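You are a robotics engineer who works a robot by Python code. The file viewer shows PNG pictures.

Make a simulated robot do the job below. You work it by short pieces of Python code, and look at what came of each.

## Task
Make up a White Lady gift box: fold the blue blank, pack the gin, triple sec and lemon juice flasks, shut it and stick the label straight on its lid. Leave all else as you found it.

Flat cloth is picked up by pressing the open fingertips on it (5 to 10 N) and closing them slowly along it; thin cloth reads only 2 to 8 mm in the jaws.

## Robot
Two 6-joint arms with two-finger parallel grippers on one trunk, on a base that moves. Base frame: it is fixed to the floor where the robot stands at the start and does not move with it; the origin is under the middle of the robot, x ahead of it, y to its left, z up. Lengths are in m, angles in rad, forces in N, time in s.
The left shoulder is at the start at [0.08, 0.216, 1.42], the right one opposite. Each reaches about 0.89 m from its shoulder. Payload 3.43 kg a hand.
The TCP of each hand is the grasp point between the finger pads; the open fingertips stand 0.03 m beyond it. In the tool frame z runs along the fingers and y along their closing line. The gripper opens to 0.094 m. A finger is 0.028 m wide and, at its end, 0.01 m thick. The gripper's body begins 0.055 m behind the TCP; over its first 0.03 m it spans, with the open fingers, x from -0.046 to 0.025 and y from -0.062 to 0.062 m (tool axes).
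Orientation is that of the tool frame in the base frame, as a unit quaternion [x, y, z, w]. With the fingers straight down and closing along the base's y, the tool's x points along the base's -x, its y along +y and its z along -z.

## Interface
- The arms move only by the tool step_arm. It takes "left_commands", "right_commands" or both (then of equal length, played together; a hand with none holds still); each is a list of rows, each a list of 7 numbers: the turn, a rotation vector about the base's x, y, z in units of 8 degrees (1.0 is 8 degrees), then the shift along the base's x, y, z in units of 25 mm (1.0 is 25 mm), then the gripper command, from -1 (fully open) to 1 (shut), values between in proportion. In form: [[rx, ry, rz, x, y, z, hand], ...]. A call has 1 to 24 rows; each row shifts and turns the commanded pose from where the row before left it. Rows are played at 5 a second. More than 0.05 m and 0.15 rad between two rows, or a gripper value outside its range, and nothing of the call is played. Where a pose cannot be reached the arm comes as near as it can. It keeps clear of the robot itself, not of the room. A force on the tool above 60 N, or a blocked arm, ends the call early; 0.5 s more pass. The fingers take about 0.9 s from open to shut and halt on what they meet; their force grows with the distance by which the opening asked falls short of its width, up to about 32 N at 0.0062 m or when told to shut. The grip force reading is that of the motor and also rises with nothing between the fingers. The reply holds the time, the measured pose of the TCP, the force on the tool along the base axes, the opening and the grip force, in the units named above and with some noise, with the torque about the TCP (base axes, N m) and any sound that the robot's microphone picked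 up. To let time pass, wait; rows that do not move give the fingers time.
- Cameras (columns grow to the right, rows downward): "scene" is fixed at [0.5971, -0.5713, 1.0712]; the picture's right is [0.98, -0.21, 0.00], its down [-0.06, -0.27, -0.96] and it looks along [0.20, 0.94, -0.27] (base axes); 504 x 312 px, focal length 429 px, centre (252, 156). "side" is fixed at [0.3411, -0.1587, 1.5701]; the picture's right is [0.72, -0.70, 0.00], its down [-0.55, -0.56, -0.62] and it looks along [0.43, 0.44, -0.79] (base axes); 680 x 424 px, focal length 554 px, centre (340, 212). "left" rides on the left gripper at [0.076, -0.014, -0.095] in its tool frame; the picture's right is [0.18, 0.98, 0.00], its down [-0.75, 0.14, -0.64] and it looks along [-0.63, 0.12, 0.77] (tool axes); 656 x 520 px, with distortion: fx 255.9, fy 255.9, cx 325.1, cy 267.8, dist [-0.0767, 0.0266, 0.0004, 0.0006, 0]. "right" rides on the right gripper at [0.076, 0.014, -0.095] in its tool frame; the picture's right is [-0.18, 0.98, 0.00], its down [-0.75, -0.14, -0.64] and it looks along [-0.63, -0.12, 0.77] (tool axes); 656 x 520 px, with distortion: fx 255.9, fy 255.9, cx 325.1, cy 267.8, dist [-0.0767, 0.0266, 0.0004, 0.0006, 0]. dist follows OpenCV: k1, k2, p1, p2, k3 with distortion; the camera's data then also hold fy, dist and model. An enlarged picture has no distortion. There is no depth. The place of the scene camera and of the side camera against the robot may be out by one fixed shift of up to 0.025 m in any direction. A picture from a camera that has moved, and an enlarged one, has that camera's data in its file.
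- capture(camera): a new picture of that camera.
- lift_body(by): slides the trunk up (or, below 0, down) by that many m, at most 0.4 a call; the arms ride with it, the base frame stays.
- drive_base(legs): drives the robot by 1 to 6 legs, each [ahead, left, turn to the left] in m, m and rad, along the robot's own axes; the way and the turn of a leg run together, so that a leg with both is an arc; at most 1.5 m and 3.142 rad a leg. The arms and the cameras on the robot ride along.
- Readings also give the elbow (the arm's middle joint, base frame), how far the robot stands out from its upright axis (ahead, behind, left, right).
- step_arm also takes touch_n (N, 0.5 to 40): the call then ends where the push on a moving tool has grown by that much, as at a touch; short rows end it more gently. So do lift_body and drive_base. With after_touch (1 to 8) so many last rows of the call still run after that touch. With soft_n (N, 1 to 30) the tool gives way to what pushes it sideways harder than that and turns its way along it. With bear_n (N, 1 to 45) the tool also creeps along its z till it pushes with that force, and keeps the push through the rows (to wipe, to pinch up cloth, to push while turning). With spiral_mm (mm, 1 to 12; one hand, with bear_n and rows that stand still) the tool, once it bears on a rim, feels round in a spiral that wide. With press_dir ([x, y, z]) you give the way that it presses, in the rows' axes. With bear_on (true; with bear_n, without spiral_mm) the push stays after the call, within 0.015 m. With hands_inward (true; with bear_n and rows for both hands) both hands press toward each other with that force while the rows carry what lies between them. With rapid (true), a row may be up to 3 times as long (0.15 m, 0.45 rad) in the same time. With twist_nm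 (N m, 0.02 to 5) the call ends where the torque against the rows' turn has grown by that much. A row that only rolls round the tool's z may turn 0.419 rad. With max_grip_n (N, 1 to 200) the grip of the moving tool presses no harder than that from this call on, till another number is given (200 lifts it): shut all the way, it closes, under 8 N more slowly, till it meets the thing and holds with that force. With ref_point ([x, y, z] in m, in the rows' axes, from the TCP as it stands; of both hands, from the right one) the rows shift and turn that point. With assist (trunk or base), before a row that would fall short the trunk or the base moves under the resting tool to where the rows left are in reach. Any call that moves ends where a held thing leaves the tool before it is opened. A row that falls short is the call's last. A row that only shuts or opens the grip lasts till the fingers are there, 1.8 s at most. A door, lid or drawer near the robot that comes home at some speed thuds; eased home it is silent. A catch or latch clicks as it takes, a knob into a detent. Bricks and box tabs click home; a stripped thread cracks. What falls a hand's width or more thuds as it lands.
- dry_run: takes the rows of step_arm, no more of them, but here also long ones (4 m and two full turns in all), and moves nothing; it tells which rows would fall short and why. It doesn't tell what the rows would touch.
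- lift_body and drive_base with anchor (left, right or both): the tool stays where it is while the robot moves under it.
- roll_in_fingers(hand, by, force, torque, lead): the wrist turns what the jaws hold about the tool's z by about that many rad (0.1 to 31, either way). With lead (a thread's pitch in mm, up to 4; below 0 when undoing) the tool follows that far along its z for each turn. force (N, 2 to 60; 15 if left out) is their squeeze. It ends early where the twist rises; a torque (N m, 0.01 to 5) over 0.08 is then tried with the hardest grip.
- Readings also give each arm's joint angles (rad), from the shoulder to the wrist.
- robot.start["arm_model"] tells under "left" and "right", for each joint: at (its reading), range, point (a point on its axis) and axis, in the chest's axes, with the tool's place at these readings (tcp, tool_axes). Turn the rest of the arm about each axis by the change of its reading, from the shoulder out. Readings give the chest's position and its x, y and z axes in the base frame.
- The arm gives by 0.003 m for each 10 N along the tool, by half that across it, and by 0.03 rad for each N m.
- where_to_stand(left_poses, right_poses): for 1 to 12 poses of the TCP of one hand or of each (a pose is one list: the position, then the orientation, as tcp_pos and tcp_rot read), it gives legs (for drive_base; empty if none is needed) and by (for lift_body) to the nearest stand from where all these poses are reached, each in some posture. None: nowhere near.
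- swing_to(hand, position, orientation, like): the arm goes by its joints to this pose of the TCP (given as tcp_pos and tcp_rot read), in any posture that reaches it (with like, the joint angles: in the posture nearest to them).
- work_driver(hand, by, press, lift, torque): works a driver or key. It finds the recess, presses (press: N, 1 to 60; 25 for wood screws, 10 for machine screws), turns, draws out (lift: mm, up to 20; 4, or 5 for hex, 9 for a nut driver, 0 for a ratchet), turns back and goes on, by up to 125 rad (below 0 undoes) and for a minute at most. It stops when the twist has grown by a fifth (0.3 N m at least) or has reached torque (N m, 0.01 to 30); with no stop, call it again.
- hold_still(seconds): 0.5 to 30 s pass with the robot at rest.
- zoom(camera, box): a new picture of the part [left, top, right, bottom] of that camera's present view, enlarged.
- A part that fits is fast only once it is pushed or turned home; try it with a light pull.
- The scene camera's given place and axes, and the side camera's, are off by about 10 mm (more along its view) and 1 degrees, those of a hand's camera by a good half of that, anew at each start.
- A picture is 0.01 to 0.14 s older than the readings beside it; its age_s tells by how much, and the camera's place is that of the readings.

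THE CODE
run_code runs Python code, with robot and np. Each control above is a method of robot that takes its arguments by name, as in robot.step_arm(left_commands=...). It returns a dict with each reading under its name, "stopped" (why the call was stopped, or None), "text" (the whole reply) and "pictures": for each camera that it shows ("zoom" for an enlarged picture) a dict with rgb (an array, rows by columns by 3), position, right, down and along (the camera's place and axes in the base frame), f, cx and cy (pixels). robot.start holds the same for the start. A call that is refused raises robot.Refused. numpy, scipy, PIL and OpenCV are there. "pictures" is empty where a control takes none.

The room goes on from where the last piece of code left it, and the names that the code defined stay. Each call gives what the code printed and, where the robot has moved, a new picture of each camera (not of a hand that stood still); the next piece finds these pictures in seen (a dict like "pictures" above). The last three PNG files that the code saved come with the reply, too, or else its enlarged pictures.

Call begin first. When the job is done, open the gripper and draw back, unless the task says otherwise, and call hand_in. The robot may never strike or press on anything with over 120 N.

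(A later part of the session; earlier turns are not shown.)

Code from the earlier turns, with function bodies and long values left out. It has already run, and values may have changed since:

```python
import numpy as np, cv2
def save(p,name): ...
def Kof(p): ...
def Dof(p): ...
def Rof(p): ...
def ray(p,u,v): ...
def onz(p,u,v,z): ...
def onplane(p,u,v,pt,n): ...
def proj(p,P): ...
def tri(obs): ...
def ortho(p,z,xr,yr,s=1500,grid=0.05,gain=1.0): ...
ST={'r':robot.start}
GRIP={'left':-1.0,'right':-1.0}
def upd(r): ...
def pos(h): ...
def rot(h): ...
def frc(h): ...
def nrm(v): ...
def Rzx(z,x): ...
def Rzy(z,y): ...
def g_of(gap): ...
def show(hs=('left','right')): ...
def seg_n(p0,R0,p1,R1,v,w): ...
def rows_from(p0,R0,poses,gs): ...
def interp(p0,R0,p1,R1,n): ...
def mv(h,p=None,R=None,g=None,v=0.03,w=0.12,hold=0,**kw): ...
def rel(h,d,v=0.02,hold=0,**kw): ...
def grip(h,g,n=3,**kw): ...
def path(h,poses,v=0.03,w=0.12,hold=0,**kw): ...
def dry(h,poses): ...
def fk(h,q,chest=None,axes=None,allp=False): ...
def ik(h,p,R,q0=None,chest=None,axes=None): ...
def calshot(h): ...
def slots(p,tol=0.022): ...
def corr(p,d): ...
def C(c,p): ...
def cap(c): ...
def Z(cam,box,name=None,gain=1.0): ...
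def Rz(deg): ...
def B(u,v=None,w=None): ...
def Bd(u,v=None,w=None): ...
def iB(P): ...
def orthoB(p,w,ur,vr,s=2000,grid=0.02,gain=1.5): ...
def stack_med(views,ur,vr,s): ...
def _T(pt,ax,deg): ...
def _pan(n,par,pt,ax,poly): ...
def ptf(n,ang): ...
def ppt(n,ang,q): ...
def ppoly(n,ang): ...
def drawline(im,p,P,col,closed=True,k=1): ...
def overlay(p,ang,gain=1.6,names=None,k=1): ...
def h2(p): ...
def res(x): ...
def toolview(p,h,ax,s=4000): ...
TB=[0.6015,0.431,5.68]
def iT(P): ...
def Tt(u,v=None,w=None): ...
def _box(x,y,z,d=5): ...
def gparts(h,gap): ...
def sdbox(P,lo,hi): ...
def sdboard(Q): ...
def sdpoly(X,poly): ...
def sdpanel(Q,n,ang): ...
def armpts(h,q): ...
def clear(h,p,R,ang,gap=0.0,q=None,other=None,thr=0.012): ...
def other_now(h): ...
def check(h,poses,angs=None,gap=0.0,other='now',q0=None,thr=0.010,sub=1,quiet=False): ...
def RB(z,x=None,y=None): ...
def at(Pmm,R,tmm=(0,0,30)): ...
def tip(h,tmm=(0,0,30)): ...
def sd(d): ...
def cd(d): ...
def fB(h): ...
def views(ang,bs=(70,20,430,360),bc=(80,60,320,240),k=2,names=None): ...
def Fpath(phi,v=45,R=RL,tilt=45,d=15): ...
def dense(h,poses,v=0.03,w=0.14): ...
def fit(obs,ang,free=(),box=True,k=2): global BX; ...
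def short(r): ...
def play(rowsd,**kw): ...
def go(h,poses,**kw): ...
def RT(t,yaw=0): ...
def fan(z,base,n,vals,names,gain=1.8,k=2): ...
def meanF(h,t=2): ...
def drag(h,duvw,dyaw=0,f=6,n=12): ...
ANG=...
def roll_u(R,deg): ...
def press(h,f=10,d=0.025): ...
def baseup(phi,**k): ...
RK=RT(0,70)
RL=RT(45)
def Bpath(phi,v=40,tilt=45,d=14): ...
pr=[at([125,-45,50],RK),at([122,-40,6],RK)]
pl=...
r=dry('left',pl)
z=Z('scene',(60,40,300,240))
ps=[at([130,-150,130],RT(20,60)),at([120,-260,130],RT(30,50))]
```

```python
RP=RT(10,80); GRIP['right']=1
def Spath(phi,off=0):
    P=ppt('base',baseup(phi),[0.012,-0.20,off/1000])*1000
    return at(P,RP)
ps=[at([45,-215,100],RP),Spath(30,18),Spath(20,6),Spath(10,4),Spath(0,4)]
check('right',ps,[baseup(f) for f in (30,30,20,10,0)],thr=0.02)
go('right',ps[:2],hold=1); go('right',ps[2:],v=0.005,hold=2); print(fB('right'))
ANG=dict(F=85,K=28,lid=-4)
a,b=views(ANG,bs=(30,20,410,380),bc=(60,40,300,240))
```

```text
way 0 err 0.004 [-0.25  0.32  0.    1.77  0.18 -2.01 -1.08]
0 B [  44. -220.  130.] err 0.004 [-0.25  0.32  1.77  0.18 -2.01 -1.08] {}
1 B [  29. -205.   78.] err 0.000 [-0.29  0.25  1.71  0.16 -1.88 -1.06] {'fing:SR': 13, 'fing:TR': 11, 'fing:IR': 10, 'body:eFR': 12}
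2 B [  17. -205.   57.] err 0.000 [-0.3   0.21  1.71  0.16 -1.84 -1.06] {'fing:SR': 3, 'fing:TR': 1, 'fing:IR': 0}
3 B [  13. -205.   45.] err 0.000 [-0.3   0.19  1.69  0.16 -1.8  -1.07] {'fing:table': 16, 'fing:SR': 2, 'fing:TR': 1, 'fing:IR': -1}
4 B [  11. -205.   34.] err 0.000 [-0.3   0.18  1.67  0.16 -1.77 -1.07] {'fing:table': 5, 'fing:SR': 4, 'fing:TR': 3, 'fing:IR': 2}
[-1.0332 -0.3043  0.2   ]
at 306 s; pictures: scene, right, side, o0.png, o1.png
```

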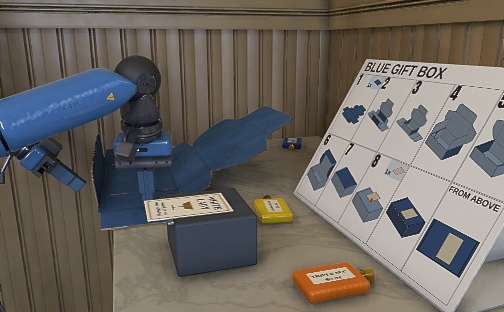

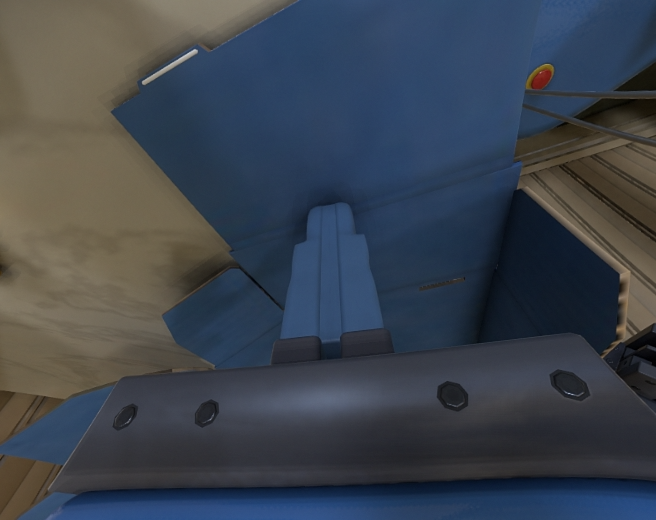

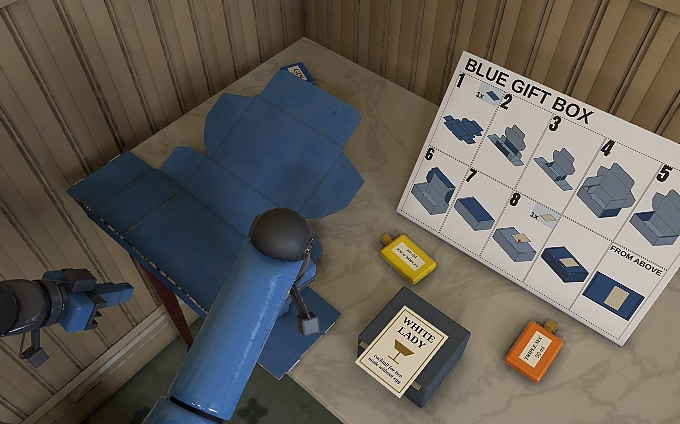

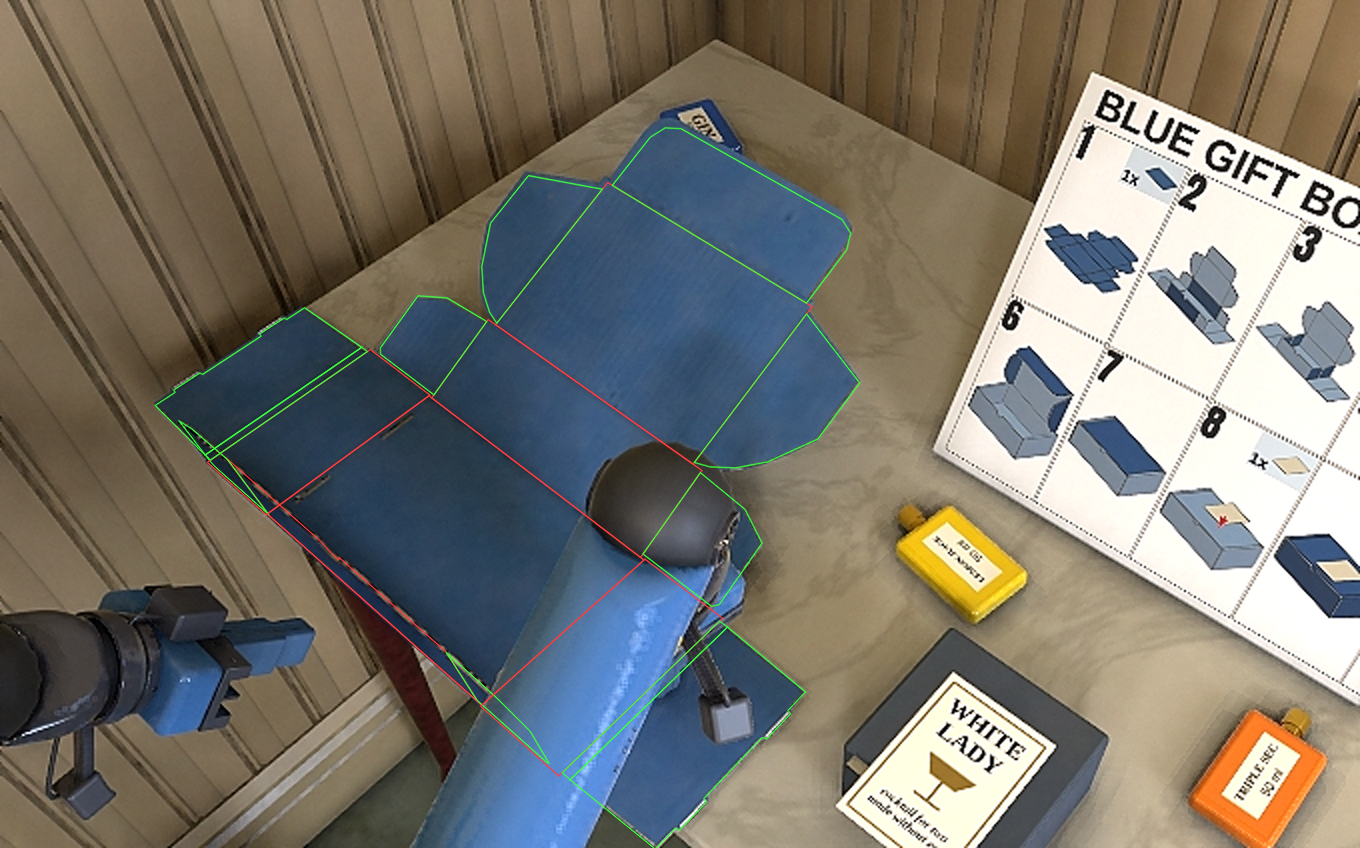

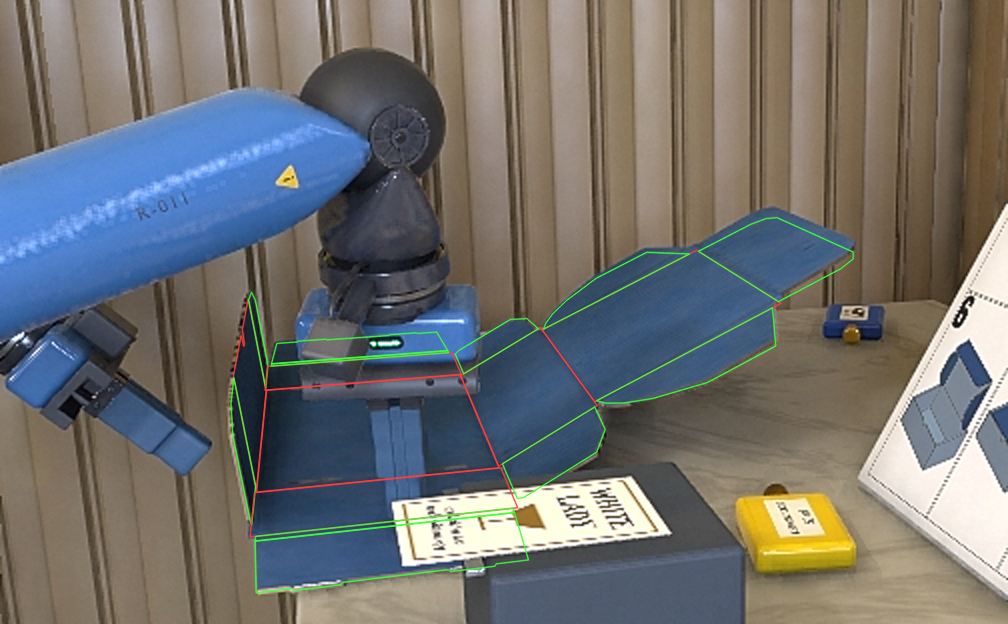

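```python
import contextlib, copy
@contextlib.contextmanager
def stand(du=0,dv=0,dz=0):
    r=ST['r']; r2=dict(r); r2['chest position']=np.array(r['chest position'])+Rz(TB[2]).apply([du,dv,dz]); ST['r']=r2
    try: yield
    finally: ST['r']=r
def Kframe(phi): return np.array([cd(phi),0,sd(phi)]),np.array([-sd(phi),0,cd(phi)])   # radial, inner normal
# stage 1: finger under the tuck flap's right edge
def K1(phi,r=250,d=16,al=45,be=10):
    e,n=Kframe(phi); y=np.array([0,1.,0])
    z=nrm(cd(al)*y-sd(al)*n-np.tan(np.radians(be))*e); x=nrm(-e+z*(e@z))
    R=RB(z,x=x); yy=np.cross(z,x); s=np.sign(yy@n)
    c=np.array([77,-104,0])+r*e-3*n+d*z
    return at(c,R,(0,s*10,30))
def K2(phi,r=70,v=-95,al=14,be=45):
    e,n=Kframe(phi); y=np.array([0,1.,0])
    t=cd(be)*y-sd(be)*e; z=cd(al)*t+sd(al)*n
    x=np.cross(n,t); x=x*np.sign(x@e)
    R=RB(z,x=x); yy=np.cross(z,x); s=np.sign(yy@n)
    return at(np.array([77,v,0])+r*e-3*n,R,(0,s*10,30))
HL=at([-5,30,0],RT(15),(14,0,30))
for du,dz in ((0.09,0),(0.11,-0.02)):
  with stand(du,0,dz):
    print('stand',du,dz)
    ql=check('left',[HL],dict(F=85,K=114,lid=-10),gap=0.094,q0=ST['r']['left_joint angles'],other=None,thr=0.03)
    oth=('left',*HL,0.094,ql)
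    fs=(28,50,70,90,105)
    check('right',[K1(f) for f in fs],[dict(F=85,K=f) for f in fs],q0=[-0.1,0.6,0,1.1,0.6,-1.2,0.3],other=oth,thr=0.015)
    fs=(60,75,90,114)
    check('right',[K2(f) for f in fs],[dict(F=85,K=f) for f in fs],q0=[-0.1,0.6,0,1.1,0.6,-1.2,-2.3],other=oth,thr=0.015)
```

```text
stand 0.09 0
0 B [ 1. 30. 33.] err 0.000 [-0.16 -0.28  2.14 -0.04 -1.61  0.17] {'fing:table': 3, 'fing:apron': 28, 'fing:base': 0, 'body:lid': 8, 'wrist:lid': 15, 'wrist:tuck': 6, 'cam:F': 23, 'arm:lid': 9, 'arm:tuck': 1}
0 B [ 300. -121.  118.] err 0.000 [-0.18  0.69  0.95  0.74 -1.33 -0.18] {'fing:lid': 11, 'fing:tuck': 0}
1 B [ 240. -121.  193.] err 0.000 [-0.22  0.37  1.65  0.66 -1.32 -0.16] {'fing:lid': 11, 'fing:tuck': 0}
2 B [ 164. -121.  237.] err 0.000 [-0.28  0.1   2.05  0.6  -1.14 -0.28] {'fing:lid': 11, 'fing:tuck': 0}
3 B [  77. -121.  252.] err 0.000 [-0.39 -0.21  2.27  0.6  -0.78 -0.53] {'fing:lid': 11, 'fing:tuck': 0}
4 B [  12. -121.  244.] err 0.000 [-0.52 -0.44  2.29  0.8  -0.37 -0.95] {'fing:lid': 11, 'fing:tuck': 0}
0 B [ 139. -114.   67.] err 0.209 [-0.27  0.37  1.53  1.   -1.91 -3.  ] {'fing:K': 0, 'fing:lid': 0, 'fing:eKR': 5, 'fing:wR': 3, 'body:wR': -1}
   way 1 err 0.222 [-0.35  0.31  0.    1.73  0.85 -1.91 -3.  ]
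1 B [ 119. -114.   81.] err 0.222 [-0.35  0.31  1.73  0.85 -1.91 -3.  ] {'fing:K': 0, 'fing:lid': 0, 'fing:eKR': 5, 'fing:wR': 3, 'body:wR': -1}
   way 2 err 0.238 [-0.49  0.2   0.    1.94  0.56 -1.79 -3.  ]
2 B [  97. -114.   89.] err 0.238 [-0.49  0.2   1.94  0.56 -1.79 -3.  ] {'fing:K': 0, 'fing:lid': 0, 'fing:eKR': 5, 'fing:wR': 3, 'body:wR': -1}
   way 3 err 0.219 [-0.87 -0.29  0.    1.85 -0.54 -0.48 -3.  ]
   way 3 err 0.193 [-0.82 -0.34  0.    1.78 -0.82 -0.21 -3.  ]
3 B [  59. -114.   89.] err 0.193 [-0.82 -0.34  1.78 -0.82 -0.21 -3.  ] {'fing:K': 0, 'fing:lid': 0, 'fing:eKR': 5, 'fing:wR': 3, 'body:wR': -1}
stand 0.11 -0.02
0 B [ 1. 30. 33.] err 0.000 [-0.17 -0.32  2.24 -0.05 -1.66  0.18] {'fing:table': 3, 'fing:apron': 28, 'fing:base': 0, 'body:lid': 8, 'wrist:lid': 15, 'wrist:tuck': 6, 'cam:F': 23, 'arm:lid': 9, 'arm:tuck': 1}
0 B [ 300. -121.  118.] err 0.000 [-0.18  0.61  1.14  0.73 -1.42 -0.09] {'fing:lid': 11, 'fing:tuck': 0}
1 B [ 240. -121.  193.] err 0.000 [-0.23  0.34  1.76  0.65 -1.38 -0.1 ] {'fing:lid': 11, 'fing:tuck': 0}
2 B [ 164. -121.  237.] err 0.000 [-0.3   0.08  2.15  0.57 -1.2  -0.22] {'fing:lid': 11, 'fing:tuck': 0}
3 B [  77. -121.  252.] err 0.000 [-0.42 -0.24  2.36  0.53 -0.82 -0.45] {'fing:lid': 11, 'fing:tuck': 0}
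4 B [  12. -121.  244.] err 0.000 [-0.57 -0.48  2.38  0.61 -0.38 -0.76] {'fing:lid': 11, 'fing:tuck': 0}
0 B [ 139. -114.   67.] err 0.195 [-0.27  0.36  1.59  1.06 -1.98 -3.  ] {'fing:K': 0, 'fing:lid': 0, 'fing:eKR': 5, 'fing:wR': 3, 'body:wR': -1}
   way 1 err 0.209 [-0.33  0.31  0.    1.79  0.93 -2.   -3.  ]
1 B [ 119. -114.   81.] err 0.209 [-0.33  0.31  1.79  0.93 -2.   -3.  ] {'fing:K': 0, 'fing:lid': 0, 'fing:eKR': 5, 'fing:wR': 3, 'body:wR': -1}
   way 2 err 0.226 [-0.44  0.24  0.    1.98  0.74 -1.97 -3.  ]
2 B [  97. -114.   89.] err 0.226 [-0.44  0.24  1.98  0.74 -1.97 -3.  ] {'fing:K': 0, 'fing:lid': 0, 'fing:eKR': 5, 'fing:wR': 3, 'body:wR': -1}
   way 3 err 0.216 [-0.93 -0.35  0.    1.99 -0.48 -0.6  -3.  ]
   way 3 err 0.192 [-0.92 -0.41  0.    1.94 -0.74 -0.38 -3.  ]
3 B [  59. -114.   89.] err 0.192 [-0.92 -0.41  1.94 -0.74 -0.38 -3.  ] {'fing:K': 0, 'fing:lid': 0, 'fing:eKR': 5, 'fing:wR': 3, 'body:wR': -1}
at 306 s; pictures: none, as the robot has not moved
```

```python
def K2(phi,r=70,v=-95,al=12,be=45,off=0):
    e,n=Kframe(phi); y=np.array([0,1.,0])
    t=cd(be)*y-sd(be)*e; z=cd(al)*t+sd(al)*n
    R=RB(z,x=n)
    return at(np.array([77,v,0])+r*e-(3+off)*n,R,(14,0,30))
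for du,dz in ((0.10,-0.03),(0.13,-0.03)):
  with stand(du,0,dz):
    print('stand',du,dz)
    ql=check('left',[HL],dict(F=85,K=114,lid=-10),gap=0.094,q0=ST['r']['left_joint angles'],other=None,thr=0.03)
    oth=('left',*HL,0.094,ql)
    for be in (35,50):
        fs=(45,55,65,75,90,114)
        check('right',[K2(f,be=be) for f in fs],[dict(F=85,K=f) for f in fs],q0=[-0.1,0.6,0,1.1,0.6,-1.2,0],other=oth,thr=0.015)
```

```text
stand 0.1 -0.03
0 B [ 1. 30. 33.] err 0.000 [-0.17 -0.29  2.24 -0.05 -1.7   0.17] {'fing:table': 3, 'fing:apron': 28, 'fing:base': 0, 'body:lid': 8, 'wrist:lid': 15, 'wrist:tuck': 6, 'cam:F': 23, 'arm:lid': 9, 'arm:tuck': 1}
0 B [ 153. -117.   44.] err 0.010 [-0.15  0.85  0.22  1.11 -1.8   0.3 ] {'fing:K': 0, 'fing:lid': 0, 'fing:eKR': 5, 'fing:wR': 4, 'body:table': 13, 'body:lemon': 12, 'body:wR': 7}
1 B [ 145. -117.   57.] err 0.000 [-0.16  0.64  0.71  1.12 -1.86  0.41] {'fing:K': 0, 'fing:lid': 0, 'fing:eKR': 5, 'fing:wR': 4, 'body:wR': 7}
2 B [ 134. -117.   67.] err 0.000 [-0.16  0.5   1.03  1.1  -1.86  0.43] {'fing:K': 0, 'fing:lid': 0, 'fing:eKR': 5, 'fing:wR': 4, 'body:wR': 7}
3 B [ 121. -117.   76.] err 0.000 [-0.17  0.4   1.27  1.07 -1.84  0.4 ] {'fing:K': 0, 'fing:lid': 0, 'fing:eKR': 5, 'fing:wR': 4, 'body:wR': 7}
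4 B [ 100. -117.   85.] err 0.000 [-0.19  0.26  1.55  1.   -1.77  0.3 ] {'fing:K': 0, 'fing:lid': 0, 'fing:eKR': 5, 'fing:wR': 4, 'body:wR': 7}
5 B [  63. -117.   87.] err 0.000 [-0.23  0.03  1.87  0.89 -1.57  0.05] {'fing:K': 0, 'fing:lid': 0, 'fing:eKR': 5, 'fing:wR': 4, 'body:wR': 7}
0 B [ 157. -112.   48.] err 0.019 [-0.21  0.91  0.22  0.9  -1.84  0.37] {'fing:K': 0, 'fing:lid': 1, 'fing:eKR': 6, 'fing:wR': 3, 'body:lid': 7, 'body:wR': 7, 'wrist:wR': 12, 'cam:wR': 3}
1 B [ 148. -112.   61.] err 0.000 [-0.22  0.75  0.61  0.9  -1.93  0.44] {'fing:K': 0, 'fing:lid': 1, 'fing:eKR': 6, 'fing:wR': 3, 'body:lid': 7, 'body:wR': 7, 'wrist:wR': 12, 'cam:wR': 3}
2 B [ 136. -112.   72.] err 0.000 [-0.23  0.58  1.03  0.89 -1.96  0.51] {'fing:K': 0, 'fing:lid': 1, 'fing:eKR': 6, 'fing:wR': 3, 'body:lid': 7, 'body:wR': 7, 'wrist:wR': 12, 'cam:wR': 3}
3 B [ 123. -112.   81.] err 0.000 [-0.25  0.46  1.3   0.85 -1.94  0.5 ] {'fing:K': 0, 'fing:lid': 1, 'fing:eKR': 6, 'fing:wR': 3, 'body:lid': 7, 'body:wR': 7, 'wrist:wR': 12, 'cam:wR': 3}
4 B [ 100. -112.   90.] err 0.000 [-0.28  0.3   1.62  0.76 -1.87  0.44] {'fing:K': 0, 'fing:lid': 1, 'fing:eKR': 6, 'fing:wR': 3, 'body:lid': 7, 'body:wR': 7, 'wrist:wR': 12, 'cam:wR': 3}
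5 B [  61. -112.   92.] err 0.000 [-0.35  0.04  1.99  0.59 -1.63  0.27] {'fing:K': 0, 'fing:lid': 1, 'fing:eKR': 6, 'fing:wR': 3, 'body:lid': 7, 'body:wR': 7, 'wrist:wR': 12, 'cam:wR': 3}
stand 0.13 -0.03
0 B [ 1. 30. 33.] err 0.000 [-0.19 -0.38  2.31 -0.05 -1.68  0.19] {'fing:table': 3, 'fing:apron': 28, 'fing:base': 0, 'body:lid': 8, 'wrist:lid': 15, 'wrist:tuck': 6, 'cam:F': 23, 'arm:lid': 9, 'arm:tuck': 1}
0 B [ 153. -117.   44.] err 0.000 [-0.16  0.66  0.57  1.16 -1.89  0.46] {'fing:K': 0, 'fing:lid': 0, 'fing:eKR': 5, 'fing:wR': 4, 'body:table': 13, 'body:lemon': 12, 'body:wR': 7}
1 B [ 145. -117.   57.] err 0.000 [-0.16  0.5   0.94  1.15 -1.9   0.51] {'fing:K': 0, 'fing:lid': 0, 'fing:eKR': 5, 'fing:wR': 4, 'body:wR': 7}
2 B [ 134. -117.   67.] err 0.000 [-0.17  0.4   1.2   1.12 -1.88  0.49] {'fing:K': 0, 'fing:lid': 0, 'fing:eKR': 5, 'fing:wR': 4, 'body:wR': 7}
3 B [ 121. -117.   76.] err 0.000 [-0.18  0.31  1.4   1.08 -1.85  0.44] {'fing:K': 0, 'fing:lid': 0, 'fing:eKR': 5, 'fing:wR': 4, 'body:wR': 7}
4 B [ 100. -117.   85.] err 0.000 [-0.2   0.17  1.66  1.   -1.77  0.33] {'fing:K': 0, 'fing:lid': 0, 'fing:eKR': 5, 'fing:wR': 4, 'body:wR': 7}
5 B [  63. -117.   87.] err 0.000 [-0.25 -0.05  1.96  0.88 -1.56  0.07] {'fing:K': 0, 'fing:lid': 0, 'fing:eKR': 5, 'fing:wR': 4, 'body:wR': 7}
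0 B [ 157. -112.   48.] err 0.002 [-0.22  0.89  0.22  0.91 -1.88  0.36] {'fing:K': 0, 'fing:lid': 1, 'fing:eKR': 6, 'fing:wR': 3, 'body:lid': 7, 'body:wR': 7, 'wrist:wR': 12, 'cam:wR': 3}
1 B [ 148. -112.   61.] err 0.000 [-0.23  0.6   0.89  0.95 -1.99  0.55] {'fing:K': 0, 'fing:lid': 1, 'fing:eKR': 6, 'fing:wR': 3, 'body:lid': 7, 'body:wR': 7, 'wrist:wR': 12, 'cam:wR': 3}
2 B [ 136. -112.   72.] err 0.000 [-0.24  0.48  1.2   0.92 -1.99  0.57] {'fing:K': 0, 'fing:lid': 1, 'fing:eKR': 6, 'fing:wR': 3, 'body:lid': 7, 'body:wR': 7, 'wrist:wR': 12, 'cam:wR': 3}
3 B [ 123. -112.   81.] err 0.000 [-0.26  0.37  1.44  0.87 -1.97  0.55] {'fing:K': 0, 'fing:lid': 1, 'fing:eKR': 6, 'fing:wR': 3, 'body:lid': 7, 'body:wR': 7, 'wrist:wR': 12, 'cam:wR': 3}
4 B [ 100. -112.   90.] err 0.000 [-0.29  0.22  1.73  0.77 -1.88  0.48] {'fing:K': 0, 'fing:lid': 1, 'fing:eKR': 6, 'fing:wR': 3, 'body:lid': 7, 'body:wR': 7, 'wrist:wR': 12, 'cam:wR': 3}
5 B [  61. -112.   92.] err 0.000 [-0.38 -0.03  2.07  0.58 -1.62  0.3 ] {'fing:K': 0, 'fing:lid': 1, 'fing:eKR': 6, 'fing:wR': 3, 'body:lid': 7, 'body:wR': 7, 'wrist:wR': 12, 'cam:wR': 3}
at 306 s; pictures: none, as the robot has not moved
```

```python
GRIP['left']=1
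pl=[at([-108,40,92],RT(38)),at([-65,40,112],RT(33)),at([5,30,100],RT(22))]
check('left',pl,ANG); go('left',pl,hold=1)
GRIP['left']=-1
pl=[at([0,30,60],RT(15)),at([-5,30,5],RT(15),(14,0,30))]
check('left',pl,ANG,gap=0.094); go('left',pl,hold=3); print(fB('left'))
pr=[at([5,-210,40],RP),at([-5,-260,110],RT(30,50)),at([-10,-280,140],RT(40,40))]
check('right',pr,ANG); go('right',pr,hold=1)
r=upd(robot.drive_base(legs=[[0.12,0,0]],anchor='left')); show(); print(r['robot x, y, heading'],r['chest position'])
r=upd(robot.lift_body(by=-0.03,anchor='left')); show(); print(r['chest position']); print(tip('left',(14,0,30)),tip('right'))
```

```text
0 B [-126.   40.  116.] err 0.000 [-0.22 -0.6   2.49 -0.15 -1.25  0.24] {}
1 B [-81.  40. 137.] err 0.000 [-0.15 -0.36  2.46 -0.09 -1.53  0.14] {}
2 B [ -6.  30. 128.] err 0.000 [-0.12 -0.03  2.2  -0.05 -1.79  0.12] {}
0 B [-8. 30. 89.] err 0.000 [-0.12 -0.01  2.06 -0.03 -1.8   0.12] {}
1 B [ 1. 30. 38.] err 0.000 [-0.11 -0.02  1.91 -0.03 -1.63  0.12] {'fing:table': 8, 'fing:base': 5}
[-0.479   0.2461 -0.6   ]
0 B [   4. -215.   70.] err 0.000 [-0.28  0.18  1.78  0.17 -1.88 -1.07] {}
1 B [ -15. -271.  136.] err 0.000 [-0.04 -0.02  2.17  0.39 -1.77 -0.69] {}
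2 B [ -25. -292.  163.] err 0.000 [ 0.05 -0.13  2.31  0.46 -1.62 -0.61] {}
left p [0.5368 0.4549 0.8005] z [ 0.259  0.022 -0.966] x [-0.96 -0.09 -0.26] F [ 0.7  0.3 -0.8] gap 0.0937 gf 0.1 q [-0.18 -0.36  0.    2.22 -0.05 -1.6   0.19]
right p [0.6626 0.1428 0.9262] z [ 0.452  0.455 -0.767] x [-0.54 -0.54 -0.64] F [ 0.3 -0.2 -0.3] gap 0.0002 gf 21.8 q [ 0.05 -0.13  0.    2.31  0.46 -1.62 -0.6 ]
t 316.0 stopped None []
[0.2025, 0.2498, 0.077] [0.2033, 0.2507, 1.2962]
left p [0.5354 0.4549 0.8011] z [ 0.259  0.022 -0.966] x [-0.96 -0.09 -0.26] F [ 0.  -0.6  0.5] gap 0.0937 gf 0.1 q [-0.18 -0.34  0.    2.3  -0.05 -1.7   0.18]
right p [0.6623 0.1433 0.8949] z [ 0.453  0.454 -0.767] x [-0.54 -0.54 -0.64] F [ 0.1  0.6 -0.1] gap 0.0002 gf 22.6 q [ 0.05 -0.13  0.    2.31  0.46 -1.62 -0.6 ]
t 317.1 stopped None []
[0.2004, 0.2505, 1.2688]
[-5.603  29.4536  5.4919] [ 111.9887 -280.3093  108.8873]
at 317 s; pictures: scene, right, left, side
```

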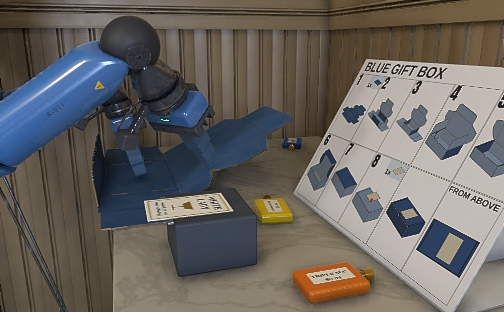

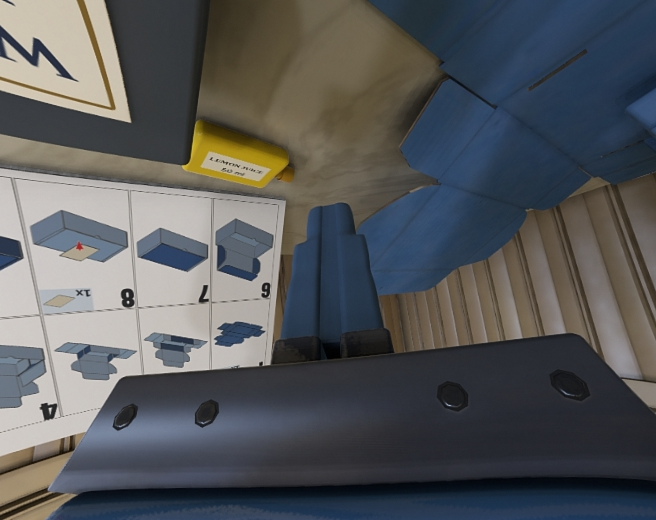

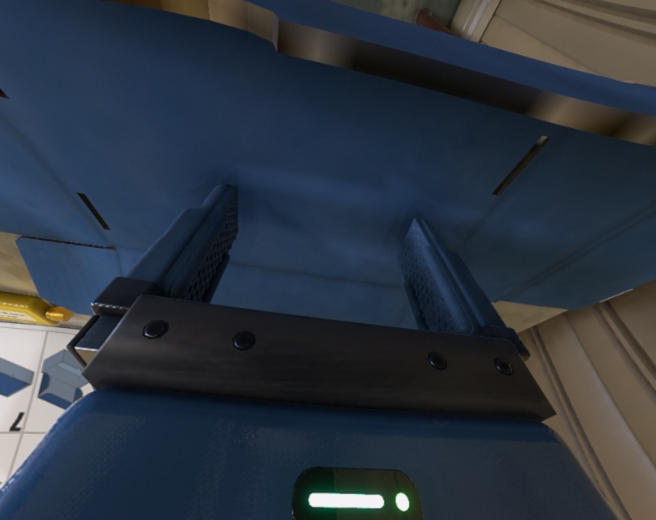

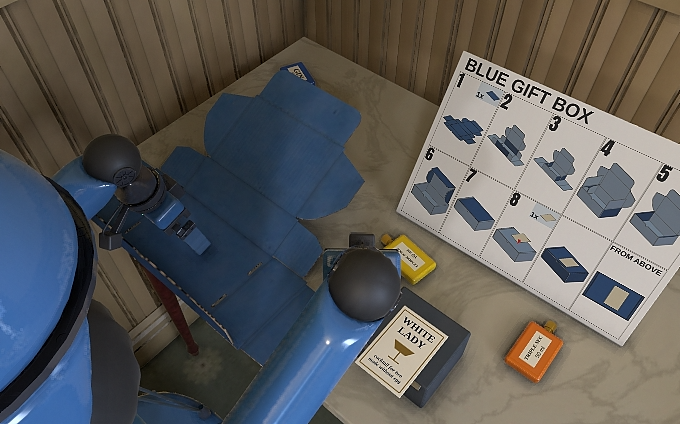

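```python
press('left',22); print(tip('left',(14,0,30)))
def shift(pz,d): return (pz[0]+Bd(np.array(d,float)/1000),pz[1])
ANG=dict(F=85,K=28,lid=-3)
pr=[at([220,-230,160],RT(40,55)),shift(K1(24),[0,-40,15]),shift(K1(22),[0,-30,0]),K1(22)]
check('right',pr,ANG,thr=0.02); r=dry('right',pr+[K1(f) for f in (40,60,80,98)])
if 'every row' in r['text']:
    go('right',pr[:2],hold=1); go('right',pr[2:],v=0.01,hold=2)
a,b=views(ANG,bs=(30,20,410,380),bc=(60,20,320,240))
```

```text
STOP: stopped in row 5 (left hand): the force on the tool changed by as much as was asked; the commanded pose now lies on the row's line, as far along as th
[-5.0545 28.631  -1.0316]
0 B [ 209. -246.  183.] err 0.000 [-0.03  0.29  1.96  0.56 -1.76 -0.7 ] {}
1 B [ 308. -161.  117.] err 0.000 [-0.12  0.63  1.14  0.75 -1.52 -0.08] {}
2 B [ 311. -151.   94.] err 0.000 [-0.13  0.66  1.02  0.75 -1.47 -0.11] {}
3 B [ 311. -121.   94.] err 0.000 [-0.18  0.68  0.99  0.74 -1.42 -0.08] {'fing:lid': 14, 'fing:tuck': 8}
every row is in reach
at 325 s; pictures: scene, right, left, side, o0.png, o1.png
```

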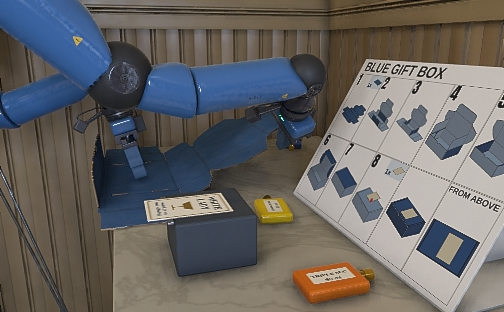

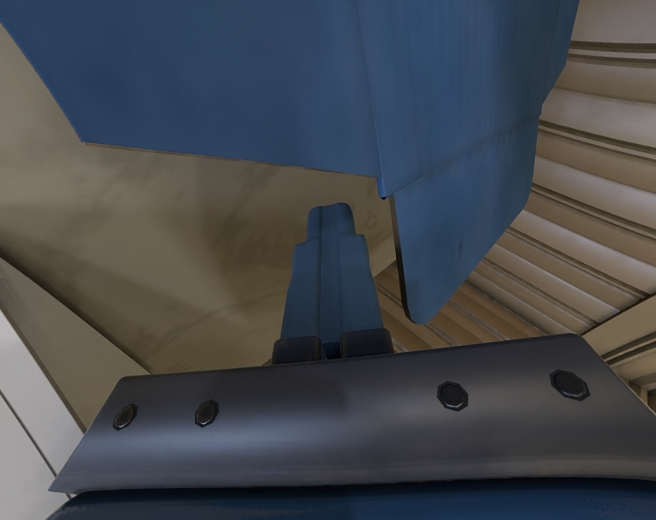

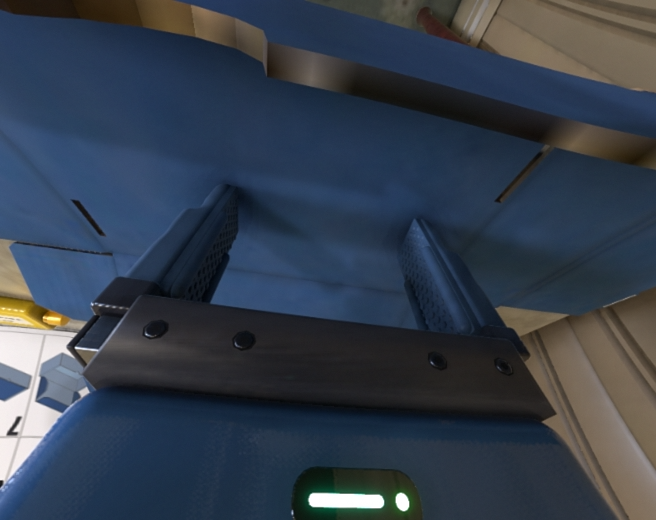

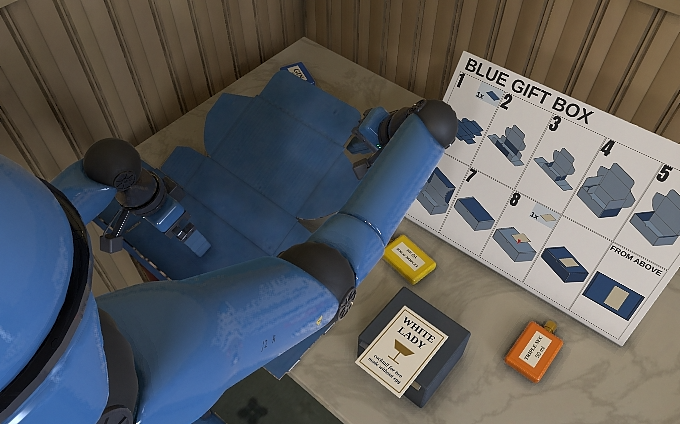

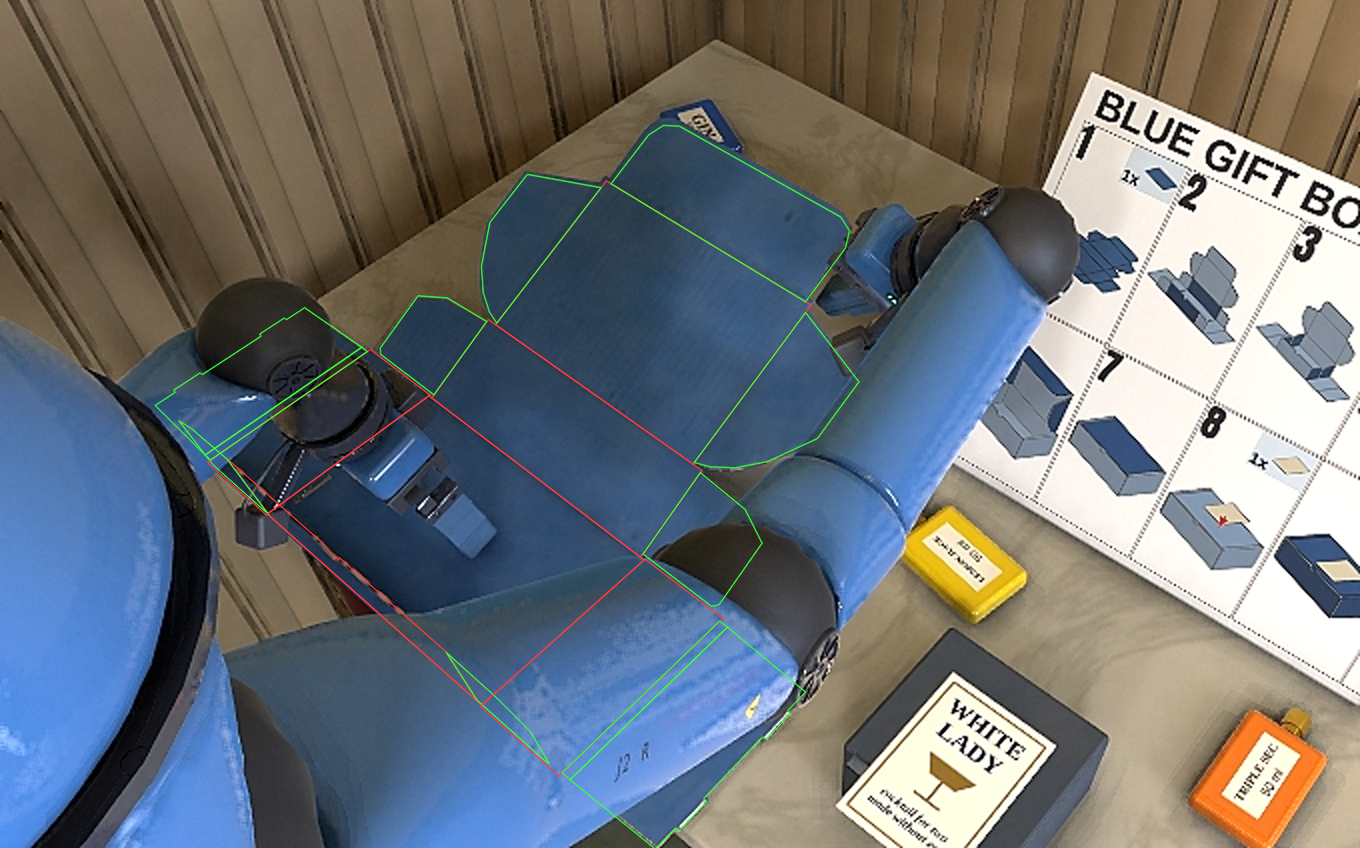

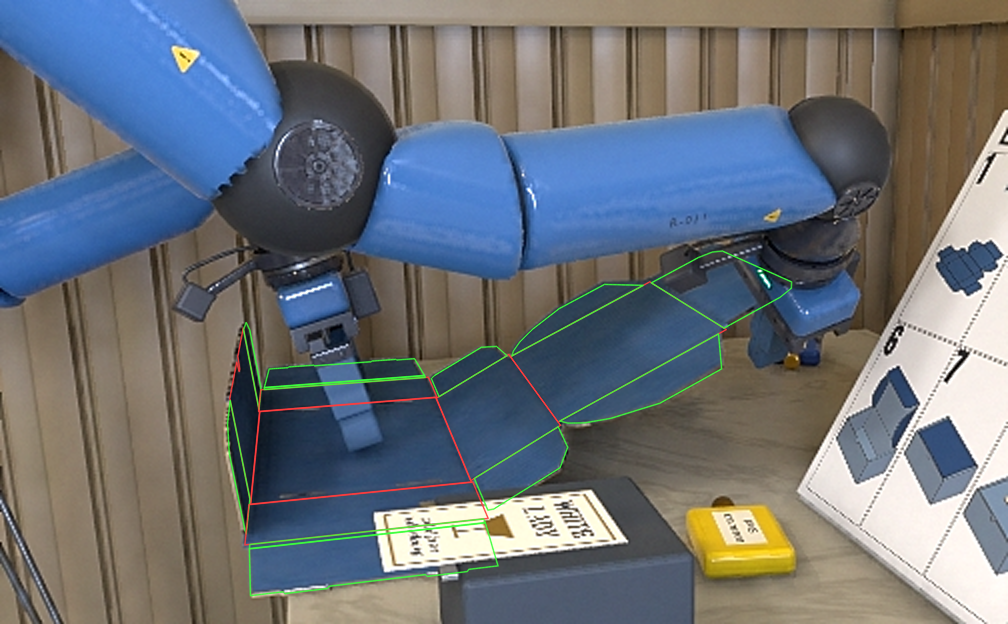

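```python
r=path('right',[K1(f,d=20) for f in (26,30,35,41,47,53,59,65,71,77,83,89,94,98)],v=0.035,w=0.14); print(fB('right'))
z=Z('scene',(60,0,320,240))
if not short(r):
    path('right',[K1(f,d=20) for f in (94,89,83,77,71,65,59,53,48,44,40)],v=0.035,w=0.14,hold=1)
save(overlay(z,dict(F=85,K=88,lid=15),k=2),'o2.png')
ANG=dict(F=85,K=52,lid=0)
a,b=views(ANG,bs=(30,0,410,360),bc=(60,20,320,240))
```

```text
[ 0.9073 -2.0945  0.8   ]
at 332 s; pictures: scene, right, side, o2.png, o0.png, o1.png
```

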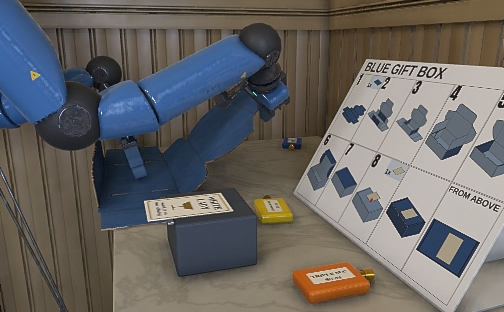

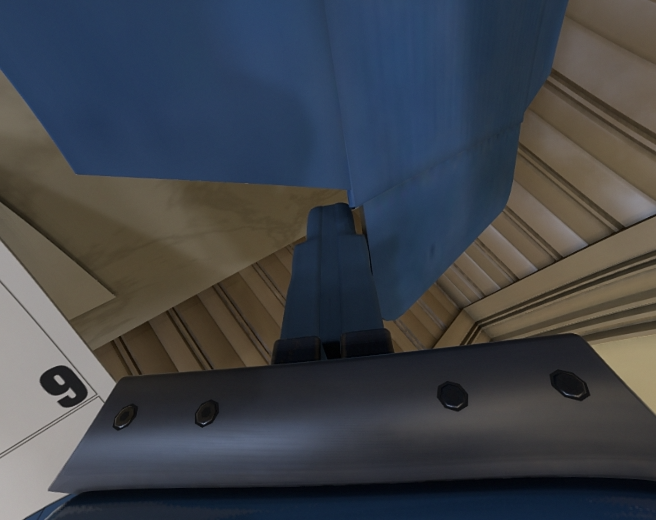

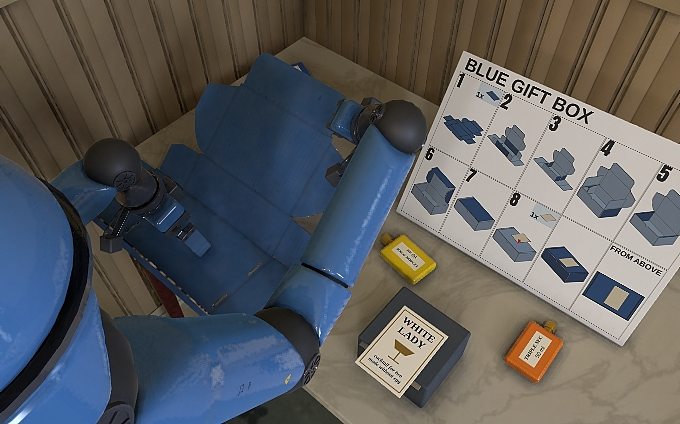

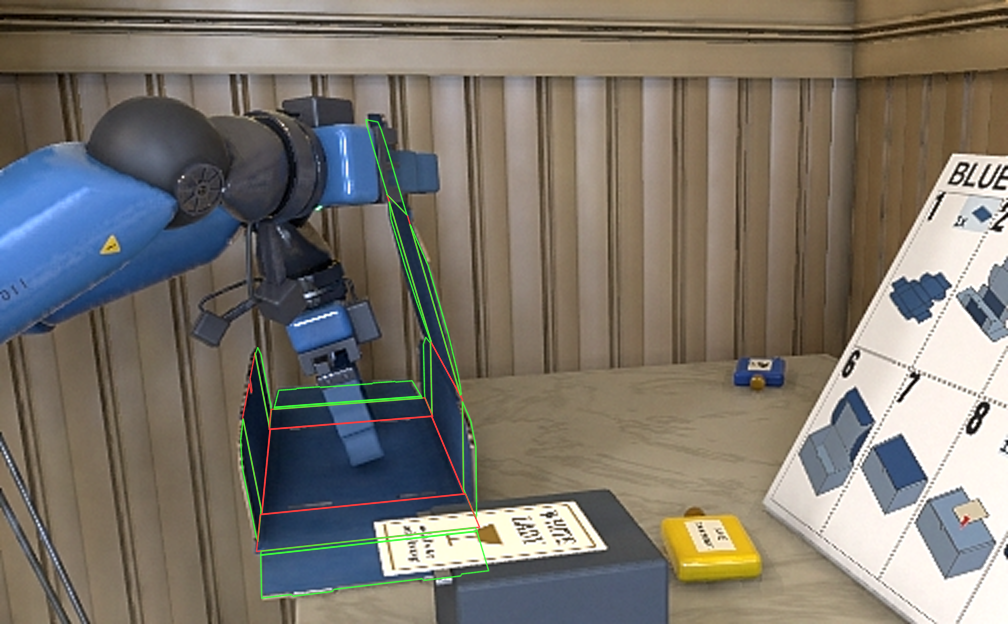

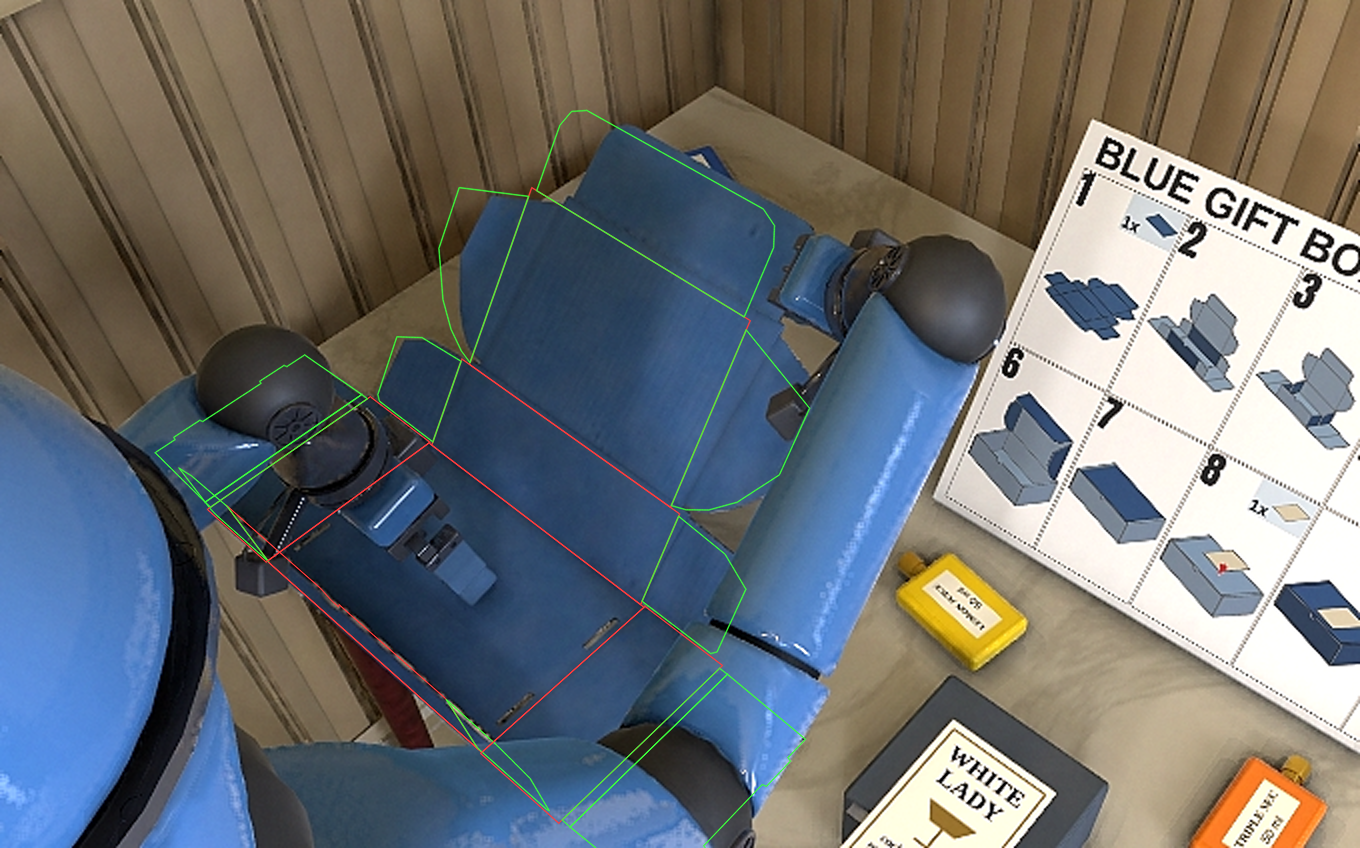

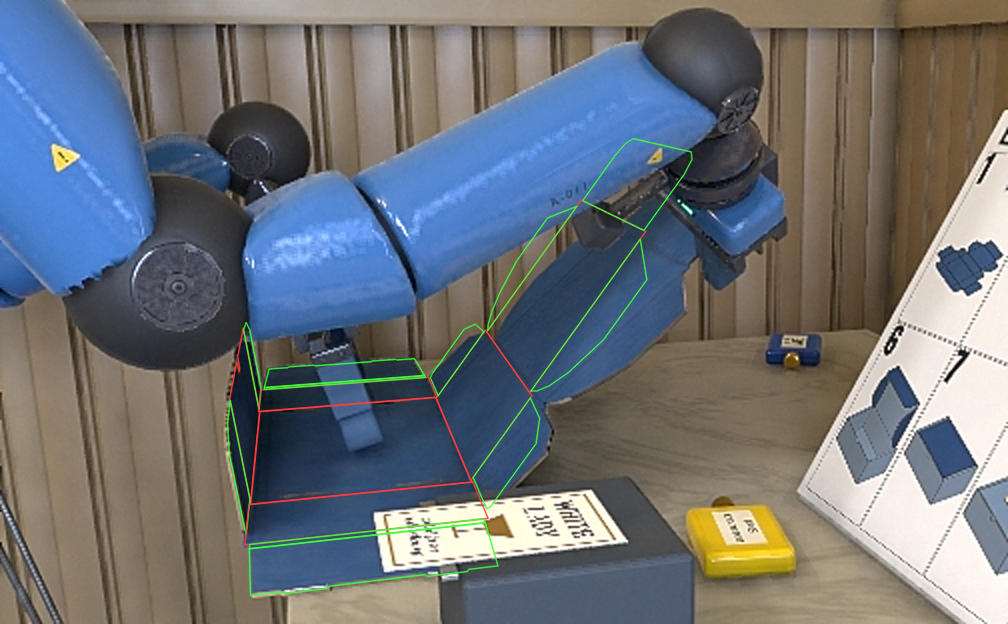

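```python
r=go('right',[K1(f,d=20) for f in (47,53,59,65,71,77,83,89,94,99)],v=0.035,w=0.14); print(fB('right'))
upd(robot.hold_still(seconds=8))
go('right',[K1(f,d=20) for f in (94,89,83,77,71,65,59,53,48)],v=0.035,w=0.14,hold=1)
ANG=dict(F=85,K=58,lid=0)
a,b=views(ANG,bs=(30,0,410,360),bc=(60,20,320,240))
```

```text
[ 0.6988 -2.1753  1.5   ]
at 344 s; pictures: scene, right, side, o0.png, o1.png
```

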